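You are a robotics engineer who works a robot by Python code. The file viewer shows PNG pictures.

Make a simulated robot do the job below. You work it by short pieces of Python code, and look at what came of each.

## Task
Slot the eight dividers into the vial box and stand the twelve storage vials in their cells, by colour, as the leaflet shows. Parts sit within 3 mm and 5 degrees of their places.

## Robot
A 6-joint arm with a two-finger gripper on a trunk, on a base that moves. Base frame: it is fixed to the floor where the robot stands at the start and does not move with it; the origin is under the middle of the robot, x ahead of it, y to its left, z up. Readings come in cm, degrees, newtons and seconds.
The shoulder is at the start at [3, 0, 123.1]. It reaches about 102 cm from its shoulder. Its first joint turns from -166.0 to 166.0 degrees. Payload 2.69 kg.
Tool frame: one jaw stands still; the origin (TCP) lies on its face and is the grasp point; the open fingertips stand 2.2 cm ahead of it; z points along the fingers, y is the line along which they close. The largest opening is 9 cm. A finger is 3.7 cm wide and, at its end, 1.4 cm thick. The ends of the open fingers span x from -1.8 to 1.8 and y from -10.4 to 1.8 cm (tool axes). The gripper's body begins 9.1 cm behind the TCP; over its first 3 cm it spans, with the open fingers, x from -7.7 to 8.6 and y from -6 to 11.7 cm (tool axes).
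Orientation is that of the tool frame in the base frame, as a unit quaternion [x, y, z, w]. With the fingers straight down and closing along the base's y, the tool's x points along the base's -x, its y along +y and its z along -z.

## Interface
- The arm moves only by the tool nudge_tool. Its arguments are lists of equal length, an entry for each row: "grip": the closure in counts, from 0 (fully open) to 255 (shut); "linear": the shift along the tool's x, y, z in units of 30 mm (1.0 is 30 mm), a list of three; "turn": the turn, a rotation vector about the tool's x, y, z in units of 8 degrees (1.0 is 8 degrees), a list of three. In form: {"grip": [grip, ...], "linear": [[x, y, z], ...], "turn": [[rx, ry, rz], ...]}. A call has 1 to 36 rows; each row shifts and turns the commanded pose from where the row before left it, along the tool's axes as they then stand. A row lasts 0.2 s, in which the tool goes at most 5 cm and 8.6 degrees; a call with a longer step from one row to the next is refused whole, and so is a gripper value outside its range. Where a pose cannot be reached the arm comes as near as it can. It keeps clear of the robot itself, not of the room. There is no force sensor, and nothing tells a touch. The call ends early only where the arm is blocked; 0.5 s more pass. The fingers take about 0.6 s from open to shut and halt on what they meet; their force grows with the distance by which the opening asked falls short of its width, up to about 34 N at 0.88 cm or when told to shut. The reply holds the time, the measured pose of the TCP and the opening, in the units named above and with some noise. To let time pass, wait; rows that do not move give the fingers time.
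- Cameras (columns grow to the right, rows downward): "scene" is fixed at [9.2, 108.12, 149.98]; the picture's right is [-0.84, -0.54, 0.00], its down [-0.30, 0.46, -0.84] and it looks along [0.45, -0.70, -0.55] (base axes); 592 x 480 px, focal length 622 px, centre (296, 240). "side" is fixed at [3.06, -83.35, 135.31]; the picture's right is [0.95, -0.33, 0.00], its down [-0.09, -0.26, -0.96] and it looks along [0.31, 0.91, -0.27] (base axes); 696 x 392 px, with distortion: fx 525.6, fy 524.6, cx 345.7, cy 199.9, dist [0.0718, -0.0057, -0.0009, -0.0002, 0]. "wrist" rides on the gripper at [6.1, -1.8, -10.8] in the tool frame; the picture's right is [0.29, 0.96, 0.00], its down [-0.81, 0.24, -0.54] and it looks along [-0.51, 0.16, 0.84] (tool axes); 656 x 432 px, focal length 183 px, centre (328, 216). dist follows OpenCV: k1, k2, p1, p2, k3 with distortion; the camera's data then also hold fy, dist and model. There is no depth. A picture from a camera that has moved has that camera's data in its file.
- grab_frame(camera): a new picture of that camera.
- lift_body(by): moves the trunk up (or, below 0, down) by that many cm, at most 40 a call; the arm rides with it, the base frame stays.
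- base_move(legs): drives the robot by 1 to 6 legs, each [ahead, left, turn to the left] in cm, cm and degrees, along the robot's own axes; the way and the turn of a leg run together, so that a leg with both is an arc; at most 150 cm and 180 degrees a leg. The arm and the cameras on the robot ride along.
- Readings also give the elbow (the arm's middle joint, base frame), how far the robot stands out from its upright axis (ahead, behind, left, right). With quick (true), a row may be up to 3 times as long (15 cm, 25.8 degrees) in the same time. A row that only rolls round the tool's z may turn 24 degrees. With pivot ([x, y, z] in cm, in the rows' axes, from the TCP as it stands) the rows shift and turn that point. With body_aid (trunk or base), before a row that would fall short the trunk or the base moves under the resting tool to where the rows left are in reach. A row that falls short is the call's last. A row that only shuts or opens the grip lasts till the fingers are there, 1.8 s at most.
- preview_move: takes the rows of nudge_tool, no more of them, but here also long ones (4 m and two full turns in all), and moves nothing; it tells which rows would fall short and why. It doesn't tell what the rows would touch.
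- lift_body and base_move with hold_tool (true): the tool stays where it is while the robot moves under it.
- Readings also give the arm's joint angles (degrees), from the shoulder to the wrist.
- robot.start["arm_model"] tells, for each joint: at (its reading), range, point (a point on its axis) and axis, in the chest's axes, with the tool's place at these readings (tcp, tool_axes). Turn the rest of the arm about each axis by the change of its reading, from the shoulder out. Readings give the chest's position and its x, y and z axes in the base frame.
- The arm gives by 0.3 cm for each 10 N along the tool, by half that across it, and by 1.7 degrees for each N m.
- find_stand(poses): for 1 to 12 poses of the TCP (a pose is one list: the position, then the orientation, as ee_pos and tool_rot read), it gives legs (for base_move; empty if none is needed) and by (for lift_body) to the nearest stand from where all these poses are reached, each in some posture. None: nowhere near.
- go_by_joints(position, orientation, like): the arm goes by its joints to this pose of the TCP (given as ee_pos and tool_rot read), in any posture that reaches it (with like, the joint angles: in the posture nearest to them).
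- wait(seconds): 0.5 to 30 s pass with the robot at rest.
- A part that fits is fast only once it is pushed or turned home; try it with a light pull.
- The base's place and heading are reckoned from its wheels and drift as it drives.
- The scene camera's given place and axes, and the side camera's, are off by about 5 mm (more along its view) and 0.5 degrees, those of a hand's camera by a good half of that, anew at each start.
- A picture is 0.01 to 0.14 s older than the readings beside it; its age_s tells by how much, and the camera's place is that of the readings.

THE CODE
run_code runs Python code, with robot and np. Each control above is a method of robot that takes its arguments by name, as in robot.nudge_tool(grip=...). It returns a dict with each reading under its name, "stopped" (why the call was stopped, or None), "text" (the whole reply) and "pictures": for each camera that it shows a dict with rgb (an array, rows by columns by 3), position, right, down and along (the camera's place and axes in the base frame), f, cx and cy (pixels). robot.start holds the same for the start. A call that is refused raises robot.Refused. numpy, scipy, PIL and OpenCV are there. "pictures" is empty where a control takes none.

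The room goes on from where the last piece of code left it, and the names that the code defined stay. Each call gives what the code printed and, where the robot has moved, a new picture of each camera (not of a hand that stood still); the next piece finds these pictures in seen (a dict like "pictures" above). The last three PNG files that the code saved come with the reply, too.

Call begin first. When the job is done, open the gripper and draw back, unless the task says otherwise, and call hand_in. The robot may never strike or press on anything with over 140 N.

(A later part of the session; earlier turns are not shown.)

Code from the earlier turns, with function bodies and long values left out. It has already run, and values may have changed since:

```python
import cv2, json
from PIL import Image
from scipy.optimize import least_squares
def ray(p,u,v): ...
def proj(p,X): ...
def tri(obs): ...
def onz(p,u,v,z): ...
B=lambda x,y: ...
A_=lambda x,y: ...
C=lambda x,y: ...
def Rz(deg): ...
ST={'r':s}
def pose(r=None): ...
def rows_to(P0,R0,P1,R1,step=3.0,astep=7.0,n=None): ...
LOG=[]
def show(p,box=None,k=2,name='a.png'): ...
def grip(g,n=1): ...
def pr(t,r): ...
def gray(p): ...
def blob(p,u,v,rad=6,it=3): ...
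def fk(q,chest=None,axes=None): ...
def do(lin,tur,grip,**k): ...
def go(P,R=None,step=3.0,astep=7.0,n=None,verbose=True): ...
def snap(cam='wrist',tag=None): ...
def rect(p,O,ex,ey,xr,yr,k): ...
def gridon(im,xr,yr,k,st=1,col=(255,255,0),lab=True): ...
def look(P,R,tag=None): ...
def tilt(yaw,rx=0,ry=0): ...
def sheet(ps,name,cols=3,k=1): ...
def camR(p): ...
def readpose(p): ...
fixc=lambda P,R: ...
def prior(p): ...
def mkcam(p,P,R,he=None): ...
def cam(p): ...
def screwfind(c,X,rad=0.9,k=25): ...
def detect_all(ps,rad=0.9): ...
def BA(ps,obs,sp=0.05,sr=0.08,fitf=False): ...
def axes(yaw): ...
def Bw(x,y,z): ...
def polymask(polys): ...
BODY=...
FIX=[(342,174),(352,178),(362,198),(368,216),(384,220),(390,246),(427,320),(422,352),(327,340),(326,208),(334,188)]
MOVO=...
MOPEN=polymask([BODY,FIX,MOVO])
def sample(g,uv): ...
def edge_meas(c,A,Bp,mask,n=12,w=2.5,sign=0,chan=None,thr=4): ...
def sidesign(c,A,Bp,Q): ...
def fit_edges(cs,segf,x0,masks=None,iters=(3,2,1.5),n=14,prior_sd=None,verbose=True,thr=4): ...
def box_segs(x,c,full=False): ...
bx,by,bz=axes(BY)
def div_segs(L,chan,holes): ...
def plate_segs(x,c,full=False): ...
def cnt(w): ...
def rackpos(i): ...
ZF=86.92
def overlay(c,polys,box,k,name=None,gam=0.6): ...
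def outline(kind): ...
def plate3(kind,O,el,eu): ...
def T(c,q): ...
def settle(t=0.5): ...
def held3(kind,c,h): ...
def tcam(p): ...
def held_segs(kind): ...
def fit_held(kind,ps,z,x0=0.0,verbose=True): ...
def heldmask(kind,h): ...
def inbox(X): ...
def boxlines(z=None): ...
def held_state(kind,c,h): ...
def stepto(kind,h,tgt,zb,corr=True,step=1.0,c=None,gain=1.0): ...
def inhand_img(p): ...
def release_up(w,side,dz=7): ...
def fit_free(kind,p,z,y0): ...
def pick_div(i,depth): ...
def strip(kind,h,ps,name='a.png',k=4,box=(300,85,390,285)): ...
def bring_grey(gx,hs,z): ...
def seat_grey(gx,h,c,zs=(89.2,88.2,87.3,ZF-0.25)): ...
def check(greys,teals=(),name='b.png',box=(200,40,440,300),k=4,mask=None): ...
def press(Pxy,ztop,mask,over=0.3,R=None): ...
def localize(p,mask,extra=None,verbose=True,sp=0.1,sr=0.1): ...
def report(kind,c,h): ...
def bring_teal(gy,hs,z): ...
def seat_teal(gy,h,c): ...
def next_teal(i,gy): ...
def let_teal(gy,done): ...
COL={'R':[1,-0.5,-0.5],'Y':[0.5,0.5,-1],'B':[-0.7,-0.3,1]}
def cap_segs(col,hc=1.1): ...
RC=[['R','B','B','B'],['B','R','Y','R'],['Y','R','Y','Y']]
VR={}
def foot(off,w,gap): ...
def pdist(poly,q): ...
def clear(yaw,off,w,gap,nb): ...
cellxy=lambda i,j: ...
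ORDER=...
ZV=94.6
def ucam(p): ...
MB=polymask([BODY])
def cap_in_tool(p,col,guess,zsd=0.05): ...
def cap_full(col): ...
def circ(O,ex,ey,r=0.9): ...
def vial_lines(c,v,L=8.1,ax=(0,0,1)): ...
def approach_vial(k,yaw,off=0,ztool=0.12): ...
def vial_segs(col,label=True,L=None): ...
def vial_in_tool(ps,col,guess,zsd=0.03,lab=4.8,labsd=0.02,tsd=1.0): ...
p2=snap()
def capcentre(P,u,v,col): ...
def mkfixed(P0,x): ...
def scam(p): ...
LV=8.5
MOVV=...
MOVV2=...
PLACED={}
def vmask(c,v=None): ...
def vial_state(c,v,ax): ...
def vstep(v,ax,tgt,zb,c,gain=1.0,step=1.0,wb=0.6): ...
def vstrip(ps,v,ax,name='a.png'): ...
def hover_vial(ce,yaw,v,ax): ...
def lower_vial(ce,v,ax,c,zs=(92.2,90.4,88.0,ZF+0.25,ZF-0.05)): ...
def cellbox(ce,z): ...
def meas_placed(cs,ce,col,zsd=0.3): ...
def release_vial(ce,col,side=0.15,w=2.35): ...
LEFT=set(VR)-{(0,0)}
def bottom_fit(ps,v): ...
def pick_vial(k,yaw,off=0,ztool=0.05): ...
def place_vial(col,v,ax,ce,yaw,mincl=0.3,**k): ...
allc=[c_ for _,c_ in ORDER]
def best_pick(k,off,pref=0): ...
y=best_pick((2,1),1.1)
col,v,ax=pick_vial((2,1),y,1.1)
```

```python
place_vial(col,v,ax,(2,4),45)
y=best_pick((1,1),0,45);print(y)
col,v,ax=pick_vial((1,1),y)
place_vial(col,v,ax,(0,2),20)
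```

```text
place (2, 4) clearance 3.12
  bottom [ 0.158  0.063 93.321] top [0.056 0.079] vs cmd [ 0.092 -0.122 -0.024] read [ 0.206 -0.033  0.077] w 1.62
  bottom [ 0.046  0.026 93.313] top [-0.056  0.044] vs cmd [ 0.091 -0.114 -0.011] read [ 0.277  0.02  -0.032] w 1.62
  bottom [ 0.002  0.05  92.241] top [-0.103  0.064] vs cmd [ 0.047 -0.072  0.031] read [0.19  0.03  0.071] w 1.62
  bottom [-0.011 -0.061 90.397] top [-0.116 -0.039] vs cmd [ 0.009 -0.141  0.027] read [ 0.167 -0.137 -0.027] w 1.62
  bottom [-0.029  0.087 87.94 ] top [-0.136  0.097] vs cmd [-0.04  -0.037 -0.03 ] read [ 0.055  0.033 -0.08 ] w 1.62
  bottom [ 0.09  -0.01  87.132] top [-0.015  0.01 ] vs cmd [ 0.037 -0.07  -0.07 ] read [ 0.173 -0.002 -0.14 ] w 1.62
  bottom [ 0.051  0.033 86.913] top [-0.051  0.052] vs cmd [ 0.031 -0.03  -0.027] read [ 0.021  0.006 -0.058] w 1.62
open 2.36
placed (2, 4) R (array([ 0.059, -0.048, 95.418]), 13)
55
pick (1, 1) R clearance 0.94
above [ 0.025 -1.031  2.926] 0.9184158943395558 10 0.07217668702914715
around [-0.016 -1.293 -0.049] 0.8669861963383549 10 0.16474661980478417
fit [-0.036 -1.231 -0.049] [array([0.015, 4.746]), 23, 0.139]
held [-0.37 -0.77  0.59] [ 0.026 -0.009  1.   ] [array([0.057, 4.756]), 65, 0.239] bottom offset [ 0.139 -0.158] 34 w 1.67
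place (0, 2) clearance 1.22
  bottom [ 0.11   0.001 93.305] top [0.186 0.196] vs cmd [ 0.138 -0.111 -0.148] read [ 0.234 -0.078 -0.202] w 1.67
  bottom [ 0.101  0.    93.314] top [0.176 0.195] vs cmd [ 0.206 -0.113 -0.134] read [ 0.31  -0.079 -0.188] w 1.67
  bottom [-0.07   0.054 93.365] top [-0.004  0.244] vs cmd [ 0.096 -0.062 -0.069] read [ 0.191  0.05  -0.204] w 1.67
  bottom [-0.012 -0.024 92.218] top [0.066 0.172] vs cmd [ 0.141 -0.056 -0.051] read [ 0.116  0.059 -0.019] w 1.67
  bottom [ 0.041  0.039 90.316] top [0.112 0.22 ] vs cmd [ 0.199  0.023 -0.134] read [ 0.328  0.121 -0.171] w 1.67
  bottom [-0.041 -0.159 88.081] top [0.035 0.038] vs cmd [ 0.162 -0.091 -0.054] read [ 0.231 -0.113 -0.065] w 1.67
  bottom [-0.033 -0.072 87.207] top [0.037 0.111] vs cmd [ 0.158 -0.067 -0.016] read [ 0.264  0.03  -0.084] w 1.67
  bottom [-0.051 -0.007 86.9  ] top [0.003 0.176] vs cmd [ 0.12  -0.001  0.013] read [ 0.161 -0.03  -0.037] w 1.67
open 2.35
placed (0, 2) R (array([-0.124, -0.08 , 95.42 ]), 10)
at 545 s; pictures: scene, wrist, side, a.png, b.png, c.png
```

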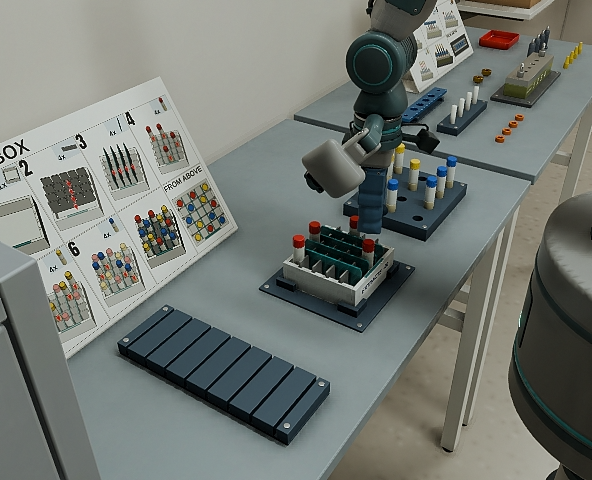

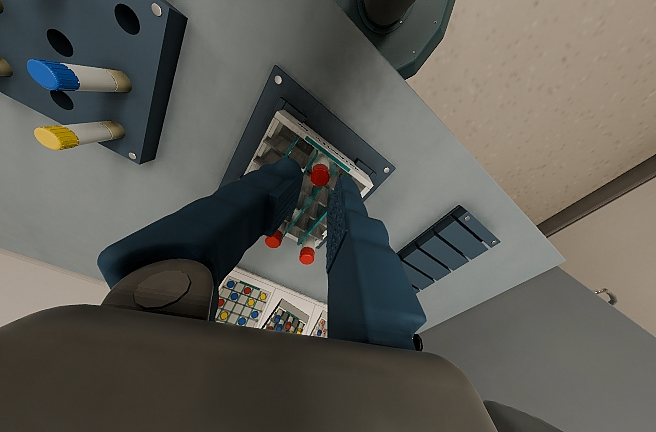

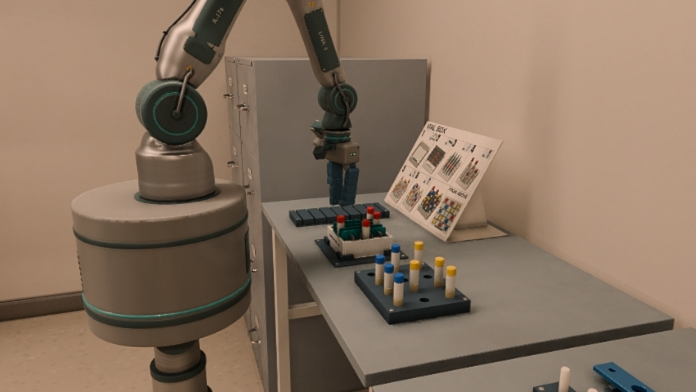

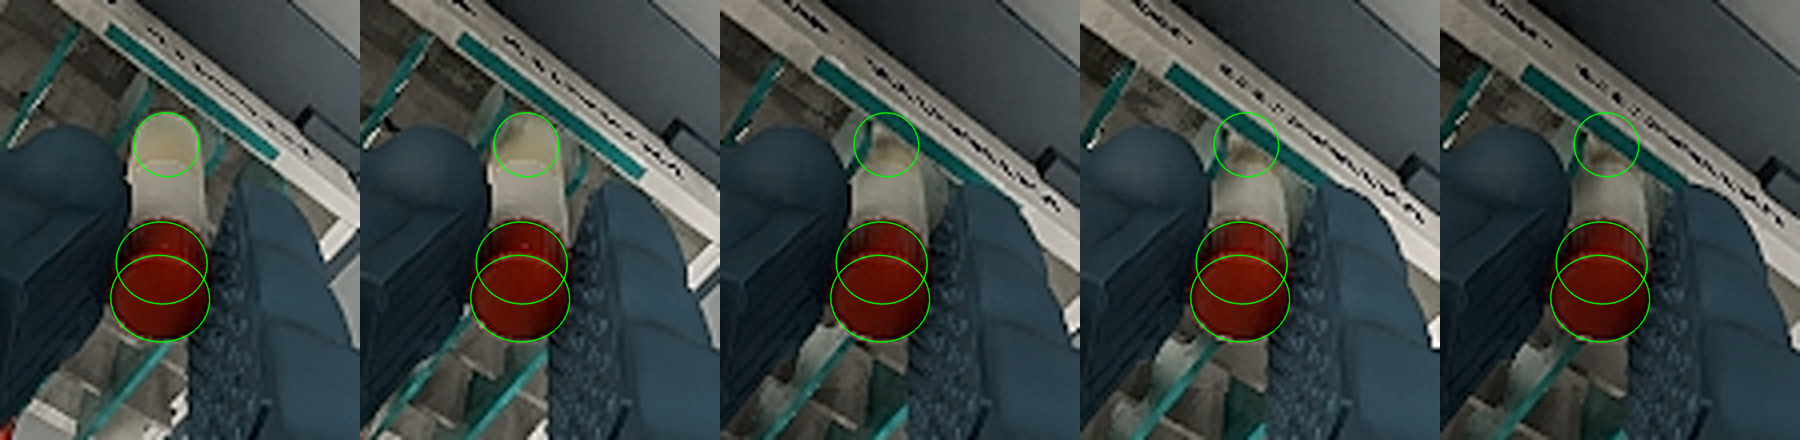

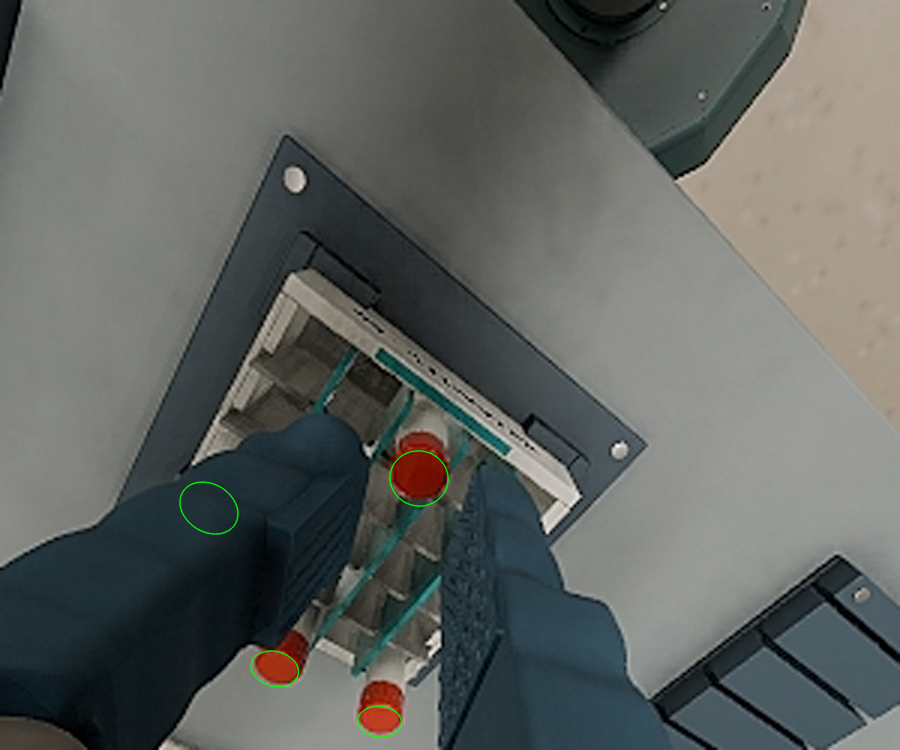

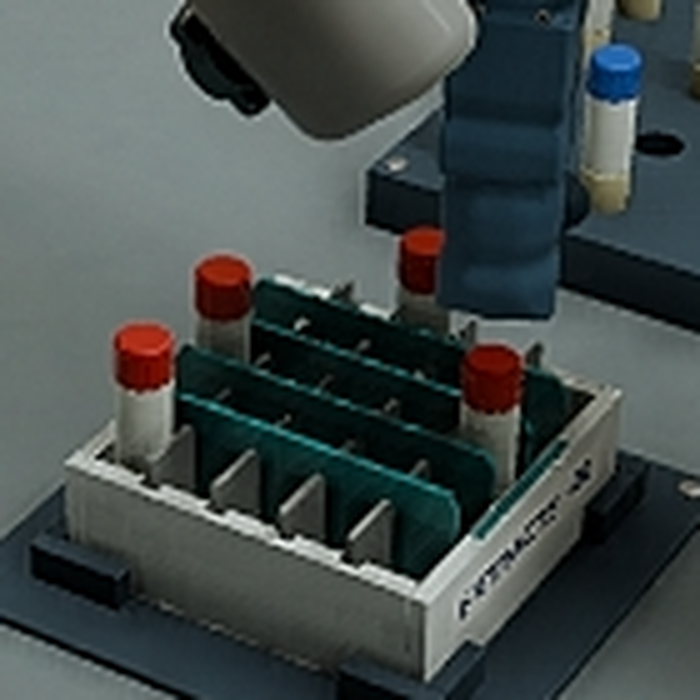

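```python
def fit_edges(cs,segf,x0,masks=None,iters=(3,2,1.5),n=14,prior_sd=None,verbose=True,thr=4):
    x=np.array(x0,float);x00=x.copy()
    for w in iters:
        M=[]
        for ci,c in enumerate(cs):
            for si,sg in enumerate(segf(x,c)):
                if sg is None: continue
                A,Bp,q,ch=sg[:4]
                sgn=0 if q is None else sidesign(c,A,Bp,q)
                m=edge_meas(c,A,Bp,(masks[ci] if masks is not None else MOPEN),sg[4] if len(sg)>4 else n,w,sgn,ch,thr)
                if m: M.append((ci,si,np.array([a[0] for a in m]),np.array([a[1] for a in m]),np.array([a[2] for a in m])))
        if not M: return x,[]
        def raw(x):
            S={ci:segf(x,cs[ci],True) for ci in set(m[0] for m in M)};r=[]
            for ci,si,t,uv,nr in M:
                A,Bp=S[ci][si][:2];r.append(((proj(cs[ci],A+t[:,None]*(Bp-A))-uv)*nr).sum(1))
            return r
        sc=0.3*max(1,w/1.5)
        def res(x):
            r=np.concatenate(raw(x))/sc;r=np.sign(r)*np.sqrt(np.log1p(r*r))
            return r if prior_sd is None else np.r_[r,(x-x00)/np.array(prior_sd)]
        x=least_squares(res,x).x
    if verbose: print('n',len(np.concatenate(raw(x))),'x',x)
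    return x,[(m[0],m[1],len(q),float(np.median(q))) for m,q in zip(M,raw(x))]
def inspect(views=((3,1.5,0),(-1.5,3,90),(1.5,-3,-90)),z=102.5):
    if ST['P'][2]<102: go(ST['P']*[1,1,0]+[0,0,z],verbose=False)
    grip(0);cs=[]
    for x,y,yaw in views:
        if abs((ST['R']*Rz(yaw).inv()).as_rotvec(degrees=True)[2])>150: go(Bw(0,0,z),0,verbose=False)
        go(Bw(x,y,z),yaw,verbose=False);settle();p=snap();c0=cam(p)
        polys=[BODY,FIX,MOVO]
        for ce in PLACED:
            O=Bw(*cellxy(*ce),0);q=np.vstack([circ(O+[0,0,zz],bx,by,1.05) for zz in (91,95.5)]);polys.append(cv2.convexHull(proj(c0,q).astype(np.int32))[:,0])
        c=localize(p,polymask(polys));c['w']=9;cs.append(c)
    for ce,col in PLACED.items(): print(ce,col,meas_placed(cs,ce,col))
    ims=[]
    for c in cs:
        im=rect(c,Bw(0,0,ZF+LV),-by,-bx,(-7.5,7.5),(-7.5,7.5),40)
        for ce in PLACED:
            x,y=cellxy(*ce);cv2.circle(im,(int((7.5-y)*40),int((7.5-x)*40)),36,(0,255,0),1,cv2.LINE_AA)
        ims.append(im)
    Image.fromarray(np.hstack(ims)).save('a.png');return cs
last=[q for q in LOG if q['cam']=='wrist'][-12:]
print([ (q['id'],np.round(q['cmd'][0],1)) for q in last])
print('refit',vial_in_tool(last[0:3],'R',[0,-0.86,-0.05],lab=4.75,tsd=0.3))
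cs=inspect()
```

```text
[(243, array([47.5, 10.7, 97.4])), (244, array([ 47.5,  10.7, 105.4])), (245, array([ 42.4,  36.4, 105.5])), (246, array([ 42.4,  36.7, 102.5])), (247, array([ 42.4,  36.7, 102.5])), (248, array([ 42.3,  36.7, 102.5])), (249, array([ 42.3,  36.7, 101.4])), (250, array([42.3, 36.6, 99.5])), (251, array([42.3, 36.6, 97.2])), (252, array([42.3, 36.6, 96.3])), (253, array([42.3, 36.6, 96. ])), (254, array([ 42.2,  36.8, 100.6]))]
refit (array([ 0.001, -0.818, -0.04 ]), array([0.   , 0.006, 1.   ]), array([-0.033,  4.75 ]), 69, 0.398)
loc n 111 3 mad 0.052 corr [ 0.101 -0.124 -0.003 -0.019  0.    -0.001  0.041 -0.051  0.031] vs cmd [ 0.226 -0.091 -0.051] [-0.017  0.002 -0.019]
loc n 103 2 mad 0.071 corr [ 0.112 -0.131 -0.073  0.02  -0.025 -0.073  0.035 -0.057  0.07 ] vs cmd [ 0.137 -0.089 -0.139] [ 0.081 -0.047 -0.083]
loc n 101 3 mad 0.045 corr [ 0.043  0.008 -0.005  0.029  0.015 -0.077  0.048 -0.045  0.017] vs cmd [ 0.061 -0.016 -0.052] [ 0.128  0.034 -0.134]
(4, 0) R (array([-0.02 , -0.044, 95.42 ]), 30)
(4, 2) R (array([-0.01 ,  0.063, 95.388]), 39)
(2, 4) R (array([ 0.049, -0.11 , 95.454]), 40)
(0, 2) R (array([-0.137, -0.104, 95.448]), 41)
at 558 s; pictures: scene, wrist, side, a.png
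```

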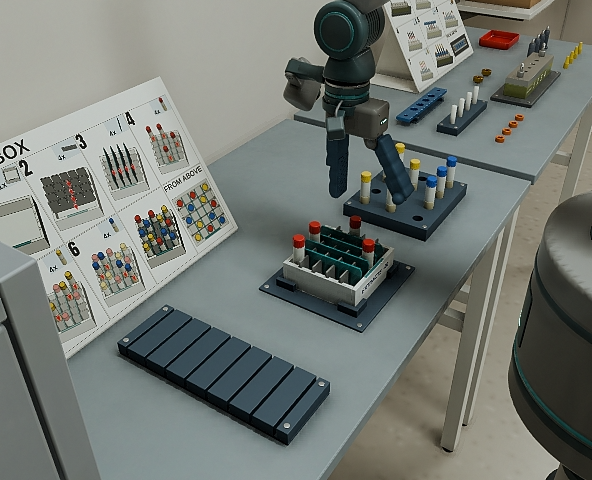

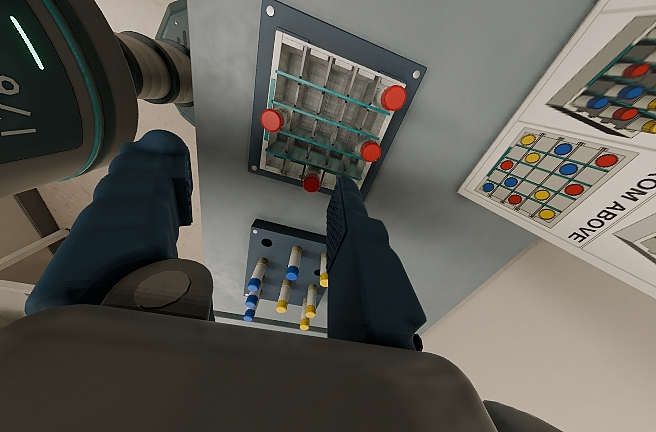

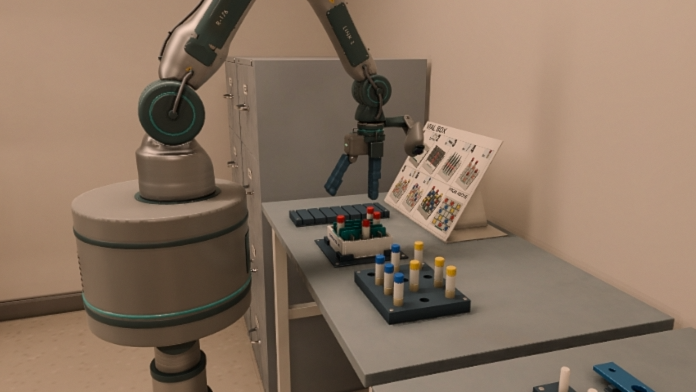

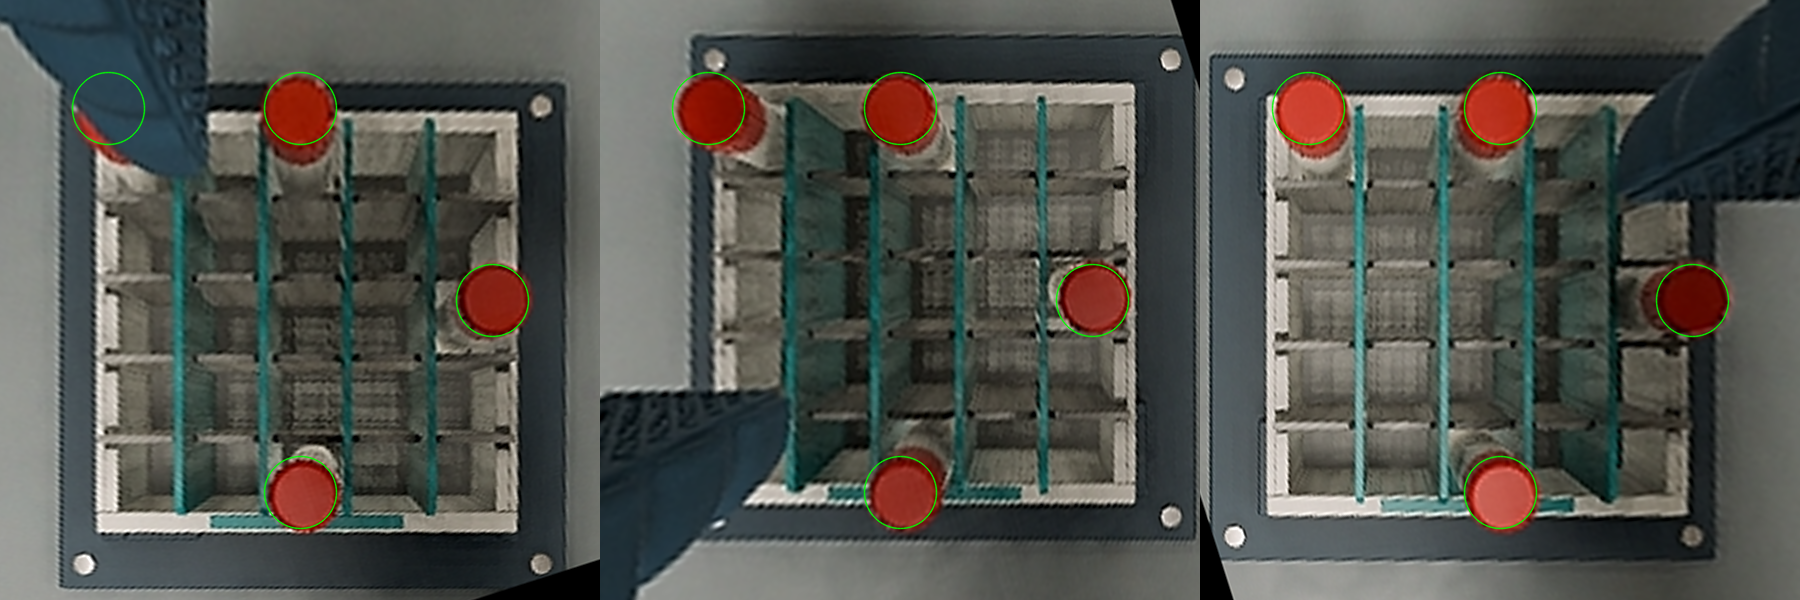

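```python
ps=[LOG[i] for i in (241,242,243,244,245)]
for q in ps: print(q['id'],q['state']['width'],q['state']['ee_pos'],vial_in_tool([q],'R',[0,-0.86 if q['id']>241 else -1.2,-0.05],lab=4.75,tsd=0.3))
Image.fromarray(np.hstack([overlay(cam(q),vial_lines(cam(q),np.array([0,-0.83,-0.04]),LV),(290,145,355,225),6,gam=0.7) for q in ps[1:]])).save('a.png')
```

```text
241 2.64 [47.46, 10.93, 94.59] (array([-0.032, -1.233, -0.053]), array([-0.002,  0.001,  1.   ]), array([0.015, 4.747]), 23, 0.13)
242 1.67 [47.83, 10.74, 94.61] (array([-0.029, -0.841, -0.047]), array([-0.001, -0.006,  1.   ]), array([0.009, 4.751]), 22, 0.261)
243 1.67 [47.6, 10.57, 97.24] (array([-0.028, -0.851, -0.047]), array([-0.001, -0.004,  1.   ]), array([0.016, 4.751]), 21, 0.185)
244 1.67 [47.55, 10.65, 105.58] (array([ 0.017, -0.815, -0.044]), array([-0.001,  0.003,  1.   ]), array([-0.033,  4.748]), 21, 0.316)
245 1.67 [42.45, 36.29, 105.15] (array([-0.003, -0.849, -0.042]), array([-0.003, -0.003,  1.   ]), array([-0.028,  4.748]), 22, 0.293)
at 558 s; pictures: a.png
```

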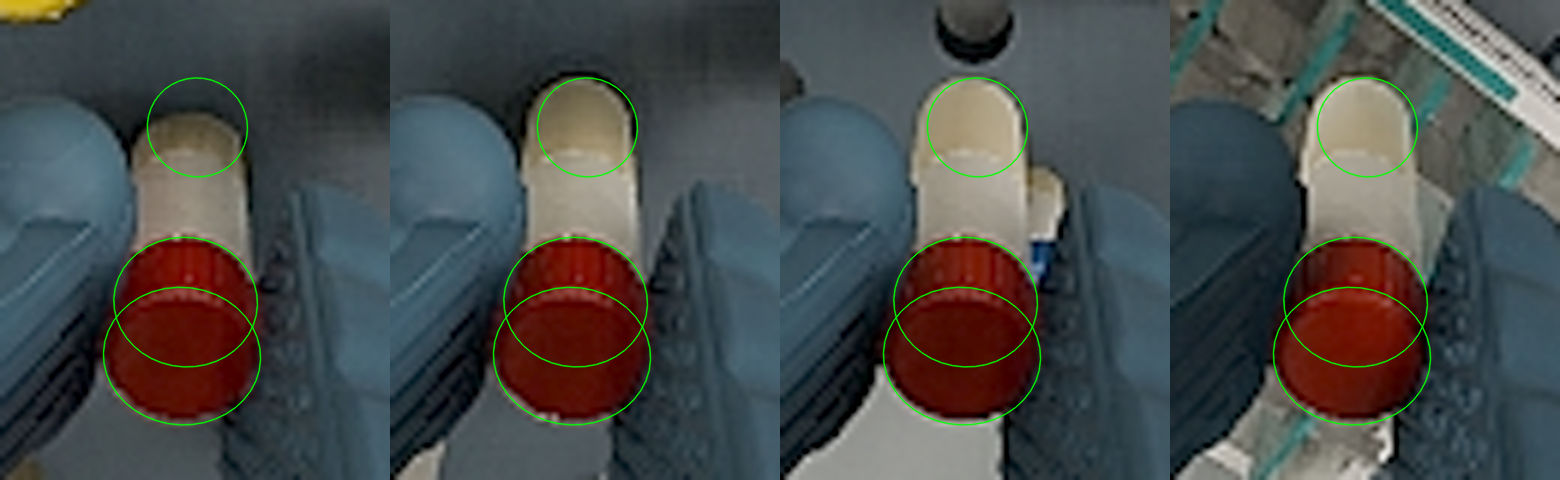

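```python
ST['P']=ST['P']+[0.08,-0.04,-0.05]
def cycle(k,ce,yaw,off=0,pref=None,**kw):
    y=best_pick(k,off,yaw if pref is None else pref);print('pick yaw',y)
    if abs((ST['R']*Rz(y).inv()).as_rotvec(degrees=True)[2])>150: go(Bw(0,-12,103),0,verbose=False)
    col,v,ax=pick_vial(k,y,off)
    assert abs(v[2]-0.05)<0.25 and abs(v[0]-off)<0.25 and abs(v[1]+0.84)<0.08
    place_vial(col,v,ax,ce,yaw,**kw)
cycle((2,0),(3,3),45)
```

```text
pick yaw 45
pick (2, 0) Y clearance 1.69
above [ 0.053 -1.345  3.076] 0.9214563843095875 10 0.1550652728232061
around [-0.082 -1.189  0.114] 0.9043772319910688 10 0.3159241997156879
fit [-0.184 -1.157  0.121] [array([0.006, 4.749]), 23, 0.149]
held [ 0.018 -0.79   0.12 ] [ 0.    -0.013  1.   ] [array([-0.013,  4.755]), 69, 0.255] bottom offset [ 0.031 -0.088] 34 w 1.65
place (3, 3) clearance 0.92
  bottom [ 0.13  -0.05  93.293] top [0.098 0.047] vs cmd [-0.01  -0.003  0.126] read [ 0.034 -0.03   0.073] w 1.65
  bottom [ 0.01  -0.041 93.267] top [-0.019  0.056] vs cmd [-0.037 -0.028  0.093] read [ 0.064 -0.017  0.186] w 1.65
  bottom [ 0.095 -0.022 92.191] top [0.056 0.071] vs cmd [ 0.037 -0.016  0.084] read [0.123 0.062 0.083] w 1.65
  bottom [ 0.063 -0.027 90.372] top [0.027 0.066] vs cmd [ 0.057 -0.012  0.056] read [ 0.101 -0.05   0.014] w 1.65
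  bottom [-0.038 -0.017 88.02 ] top [-0.071  0.074] vs cmd [-0.012  0.003  0.075] read [-0.04   0.106  0.076] w 1.65
  bottom [-0.02  -0.084 87.132] top [-0.057  0.011] vs cmd [-0.03  -0.049  0.037] read [-0.06  -0.022  0.095] w 1.65
  bottom [ 0.015  0.013 86.862] top [-0.019  0.107] vs cmd [-0.011  0.02   0.029] read [ 0.048 -0.01   0.047] w 1.65
open 2.32
placed (3, 3) Y (array([-0.   , -0.053, 95.418]), 11)
at 590 s; pictures: scene, wrist, side, a.png, b.png, c.png
```

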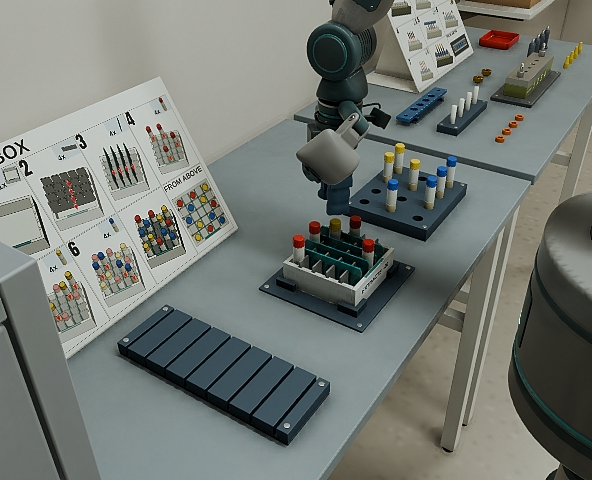

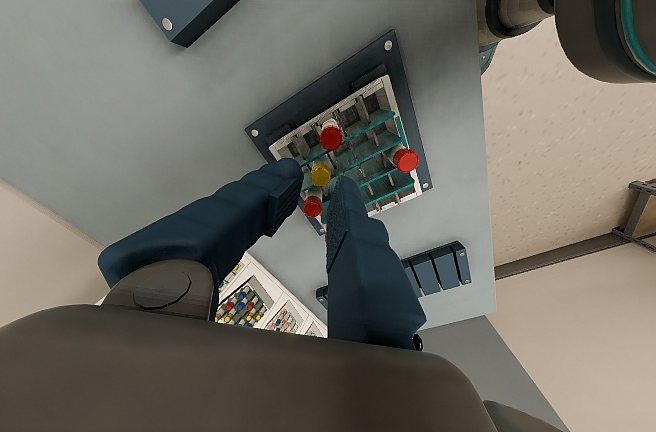

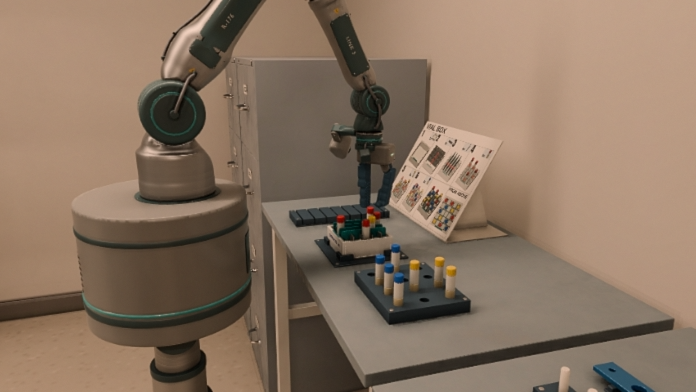

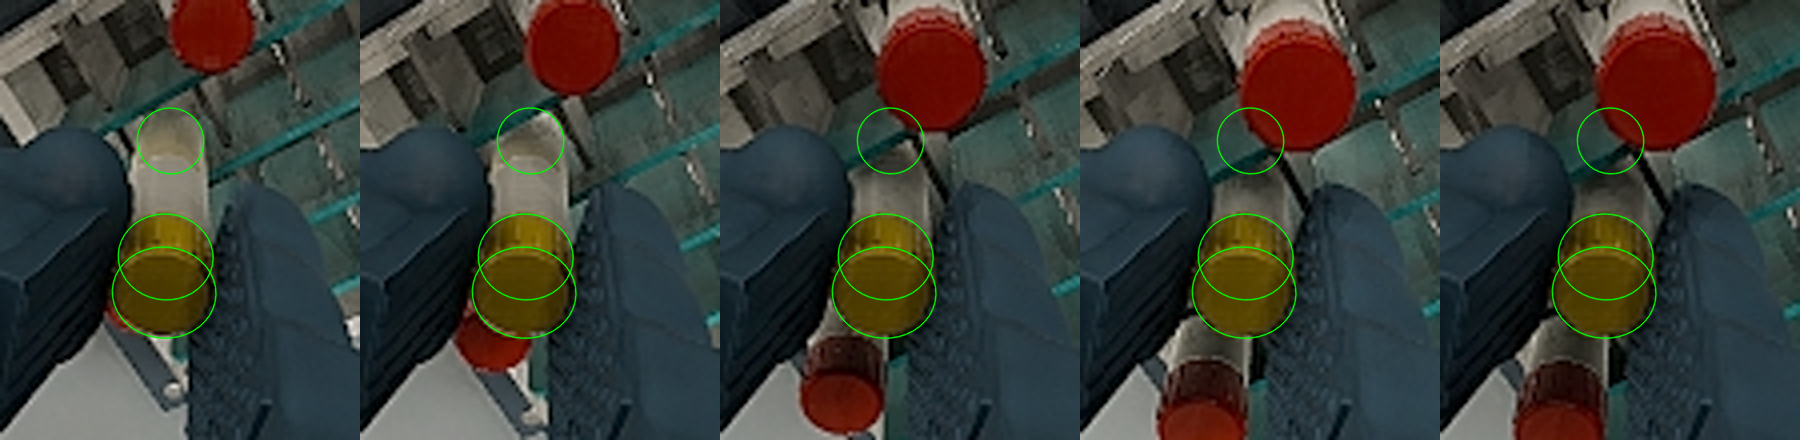

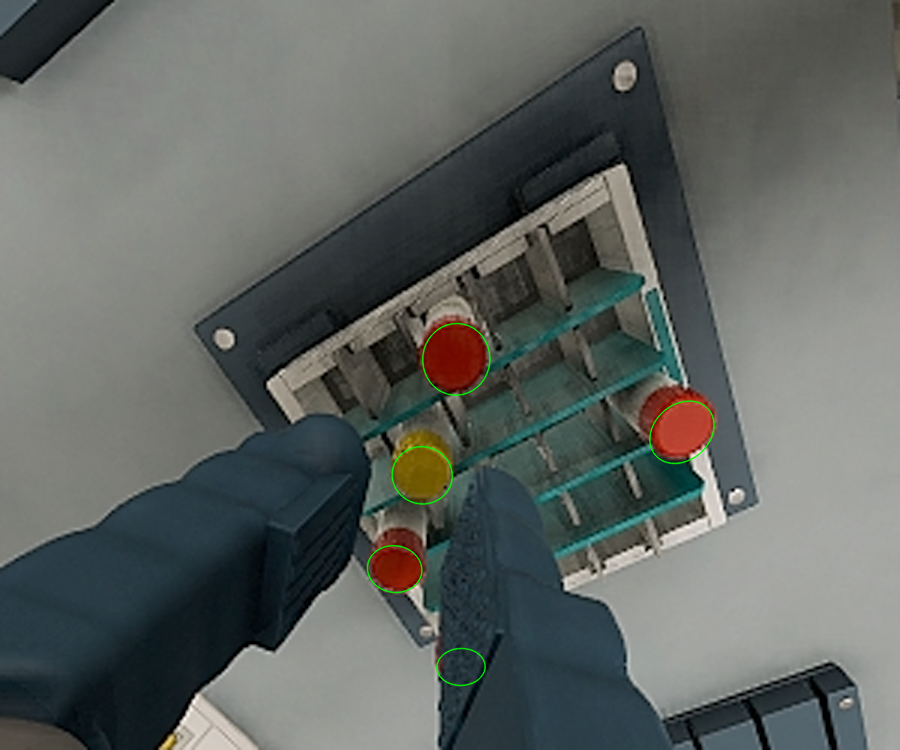

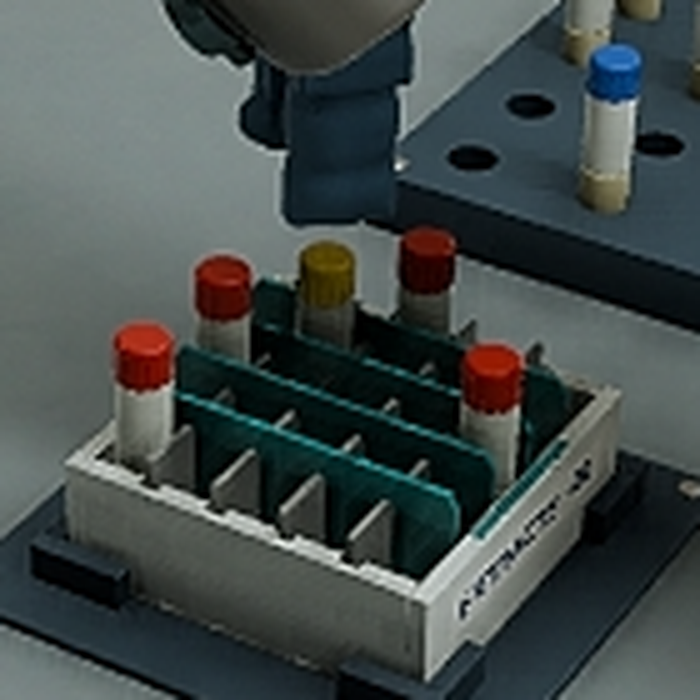

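```python
cycle((2,3),(4,4),-35,0.5)
```

```text
pick yaw -35
pick (2, 3) Y clearance 1.17
above [ 0.439 -1.273  3.02 ] 0.9098093794839385 10 0.1202681357865627
around [ 0.493 -1.168  0.029] 0.8811543532475269 10 0.14720266575621532
fit [ 0.416 -1.137  0.049] [array([-0.003,  4.745]), 23, 0.192]
held [ 0.406 -0.839  0.088] [-0.005 -0.011  1.   ] [array([-0.009,  4.748]), 67, 0.16] bottom offset [-0.085 -0.106] 34 w 1.68
place (4, 4) clearance 1.04
  bottom [-0.061  0.028 93.403] top [-0.058  0.157] vs cmd [-0.076 -0.042  0.088] read [ 0.006 -0.012  0.067] w 1.68
  bottom [-0.025  0.013 92.224] top [-0.016  0.136] vs cmd [-0.069 -0.017  0.112] read [ 0.031  0.077 -0.01 ] w 1.68
  bottom [ 0.008 -0.041 90.388] top [0.015 0.082] vs cmd [-0.051 -0.032  0.1  ] read [ 0.079 -0.016  0.064] w 1.68
  bottom [ 0.062 -0.047 88.046] top [0.071 0.074] vs cmd [ 0.012 -0.038  0.146] read [0.085 0.019 0.173] w 1.68
  bottom [ 0.023 -0.024 87.087] top [0.026 0.105] vs cmd [ 0.007 -0.006  0.063] read [ 0.055  0.039 -0.082] w 1.68
  bottom [-0.039 -0.089 86.906] top [-0.034  0.037] vs cmd [-0.04  -0.056  0.1  ] read [-0.021  0.025  0.046] w 1.68
open 2.35
placed (4, 4) Y (array([-0.051, -0.087, 95.421]), 9)
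at 619 s; pictures: scene, wrist, side, a.png, b.png, c.png
```

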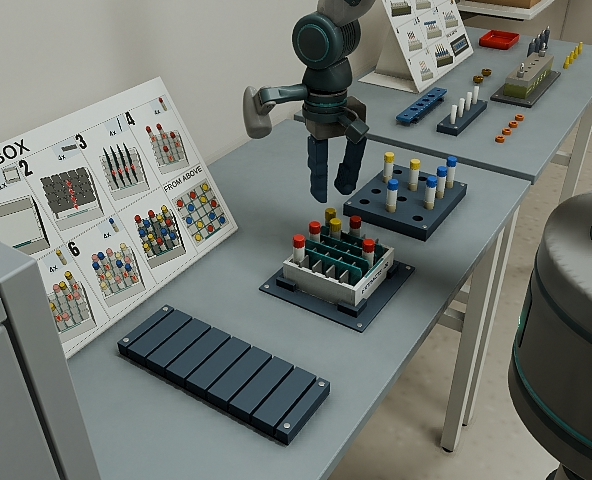

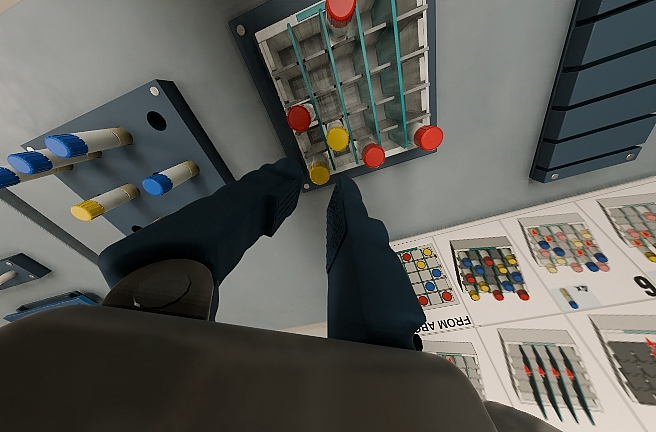

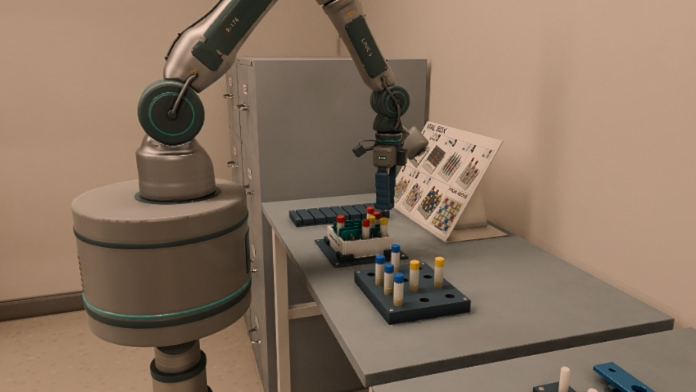

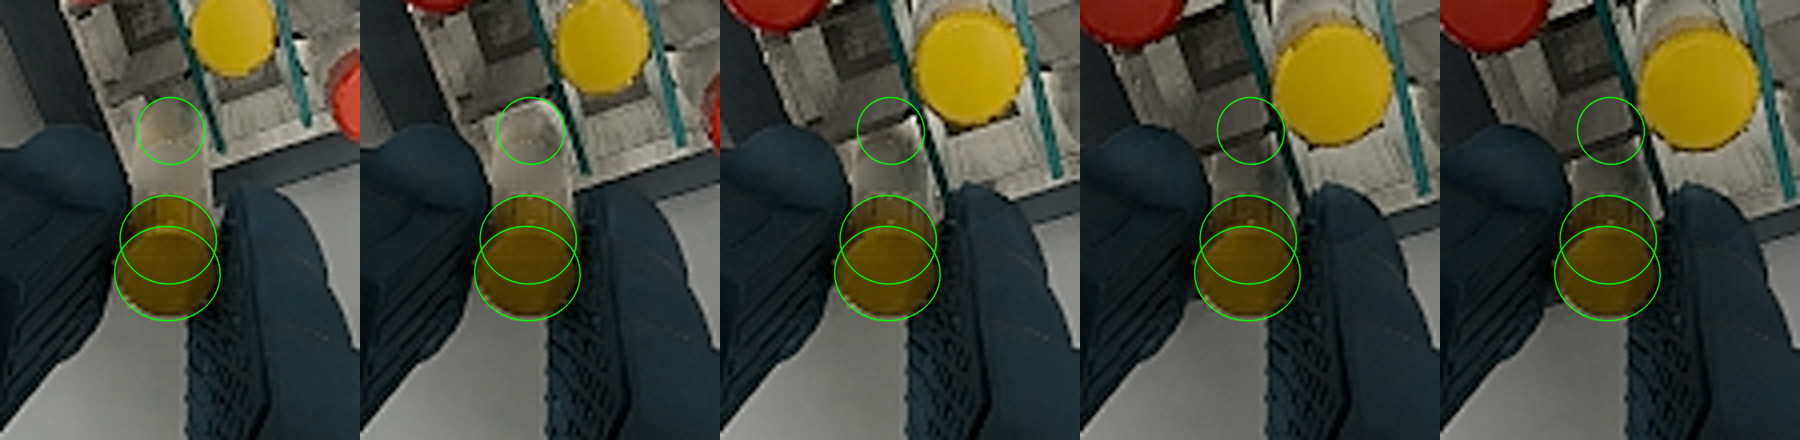

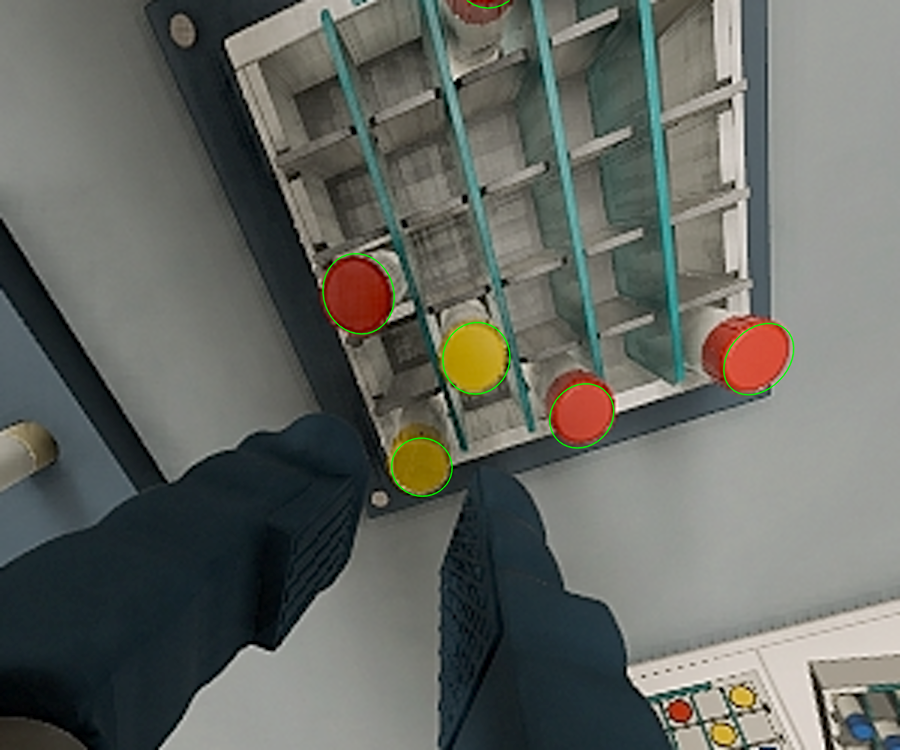

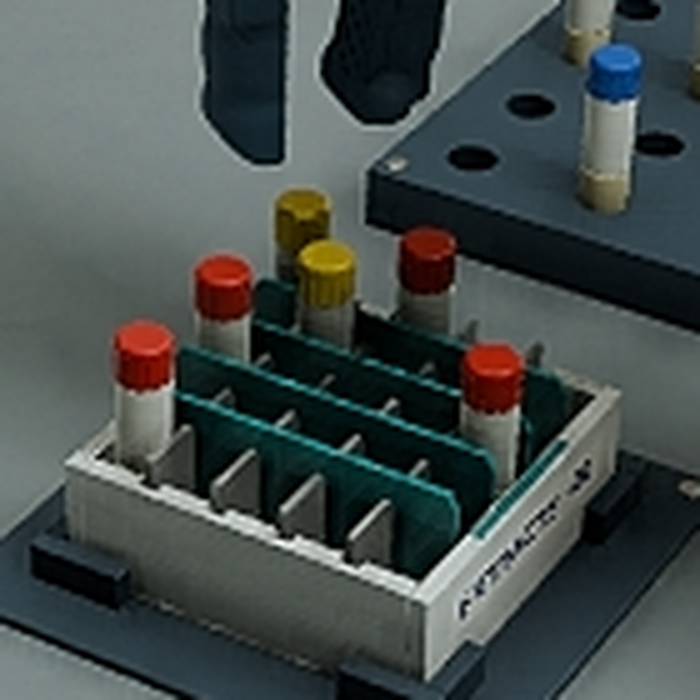

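```python
vstep.__defaults__=(1.0,1.0,0.85)
cycle((2,2),(1,1),42,0.0)
cycle((1,2),(0,0),-50,-0.5,pref=-30)
```

```text
pick yaw 40
pick (2, 2) Y clearance 1.73
above [ 0.005 -1.318  3.059] 0.9155860048705667 10 0.208163227835299
around [ 0.026 -1.136  0.136] 0.888937895994562 10 0.10419043988111172
fit [-0.008 -1.147  0.127] [array([0.009, 4.749]), 23, 0.142]
held [-0.086 -0.788  0.089] [-0.002 -0.013  1.   ] [array([-0.01 ,  4.754]), 67, 0.225] bottom offset [-0.038 -0.106] 34 w 1.6
place (1, 1) clearance 0.97
  bottom [-0.131 -0.051 93.218] top [-0.222 -0.005] vs cmd [-0.    -0.096 -0.06 ] read [-0.003 -0.066 -0.068] w 1.6
  bottom [-0.012 -0.007 93.301] top [-0.106  0.042] vs cmd [ 0.024 -0.085 -0.06 ] read [ 0.125 -0.01  -0.1  ] w 1.6
  bottom [ 0.023  0.021 92.256] top [-0.071  0.064] vs cmd [ 0.044 -0.063 -0.003] read [ 0.039 -0.02  -0.079] w 1.6
  bottom [ 0.003  0.097 90.427] top [-0.091  0.141] vs cmd [0.032 0.03  0.024] read [ 0.125 -0.064 -0.003] w 1.6
  bottom [ 0.002 -0.004 87.925] top [-0.089  0.039] vs cmd [ 0.026 -0.01  -0.05 ] read [ 0.15   0.078 -0.265] w 1.6
  bottom [-0.012  0.058 87.188] top [-0.105  0.1  ] vs cmd [ 0.004  0.054 -0.032] read [ 0.113  0.11  -0.05 ] w 1.6
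  bottom [ 0.048 -0.044 86.918] top [-0.042  0.002] vs cmd [ 0.05  -0.007  0.015] read [ 0.148 -0.102 -0.022] w 1.6
open 2.33
placed (1, 1) Y (array([ 0.039, -0.046, 95.419]), 9)
pick yaw -30
pick (1, 2) Y clearance 1.27
above [-0.596 -1.167  3.097] 0.9247410990017948 10 0.1337775249655395
around [-0.371 -1.136 -0.023] 0.9020134052729845 10 0.22306905412335148
fit [-0.446 -1.097 -0.022] [array([0.012, 4.748]), 23, 0.14]
held [-0.459 -0.832 -0.004] [-0.002 -0.01   1.   ] [array([0.007, 4.752]), 67, 0.16] bottom offset [-0.118 -0.135] 34 w 1.67
place (0, 0) clearance 1.09
  bottom [-0.021 -0.011 93.155] top [0.015 0.153] vs cmd [ 0.083  0.119 -0.154] read [ 0.108  0.312 -0.107] w 1.67
  bottom [-0.054 -0.101 92.275] top [-0.026  0.064] vs cmd [ 0.032  0.039 -0.079] read [ 0.129  0.1   -0.082] w 1.67
  bottom [-0.017 -0.02  90.448] top [0.017 0.146] vs cmd [ 0.044  0.075 -0.031] read [ 0.018 -0.015 -0.057] w 1.67
  bottom [-0.009 -0.065 87.914] top [0.024 0.099] vs cmd [ 0.045  0.031 -0.117] read [ 0.111  0.088 -0.198] w 1.67
  bottom [ 0.036 -0.119 87.25 ] top [0.076 0.042] vs cmd [ 0.092 -0.051 -0.037] read [ 0.148 -0.187 -0.024] w 1.67
  bottom [-0.058 -0.066 86.853] top [-0.026  0.094] vs cmd [ 0.016 -0.055 -0.054] read [ 0.113 -0.104 -0.035] w 1.67
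open 2.36
placed (0, 0) Y (array([-0.06 , -0.039, 95.419]), 9)
at 680 s; pictures: scene, wrist, side, a.png, b.png, c.png
```

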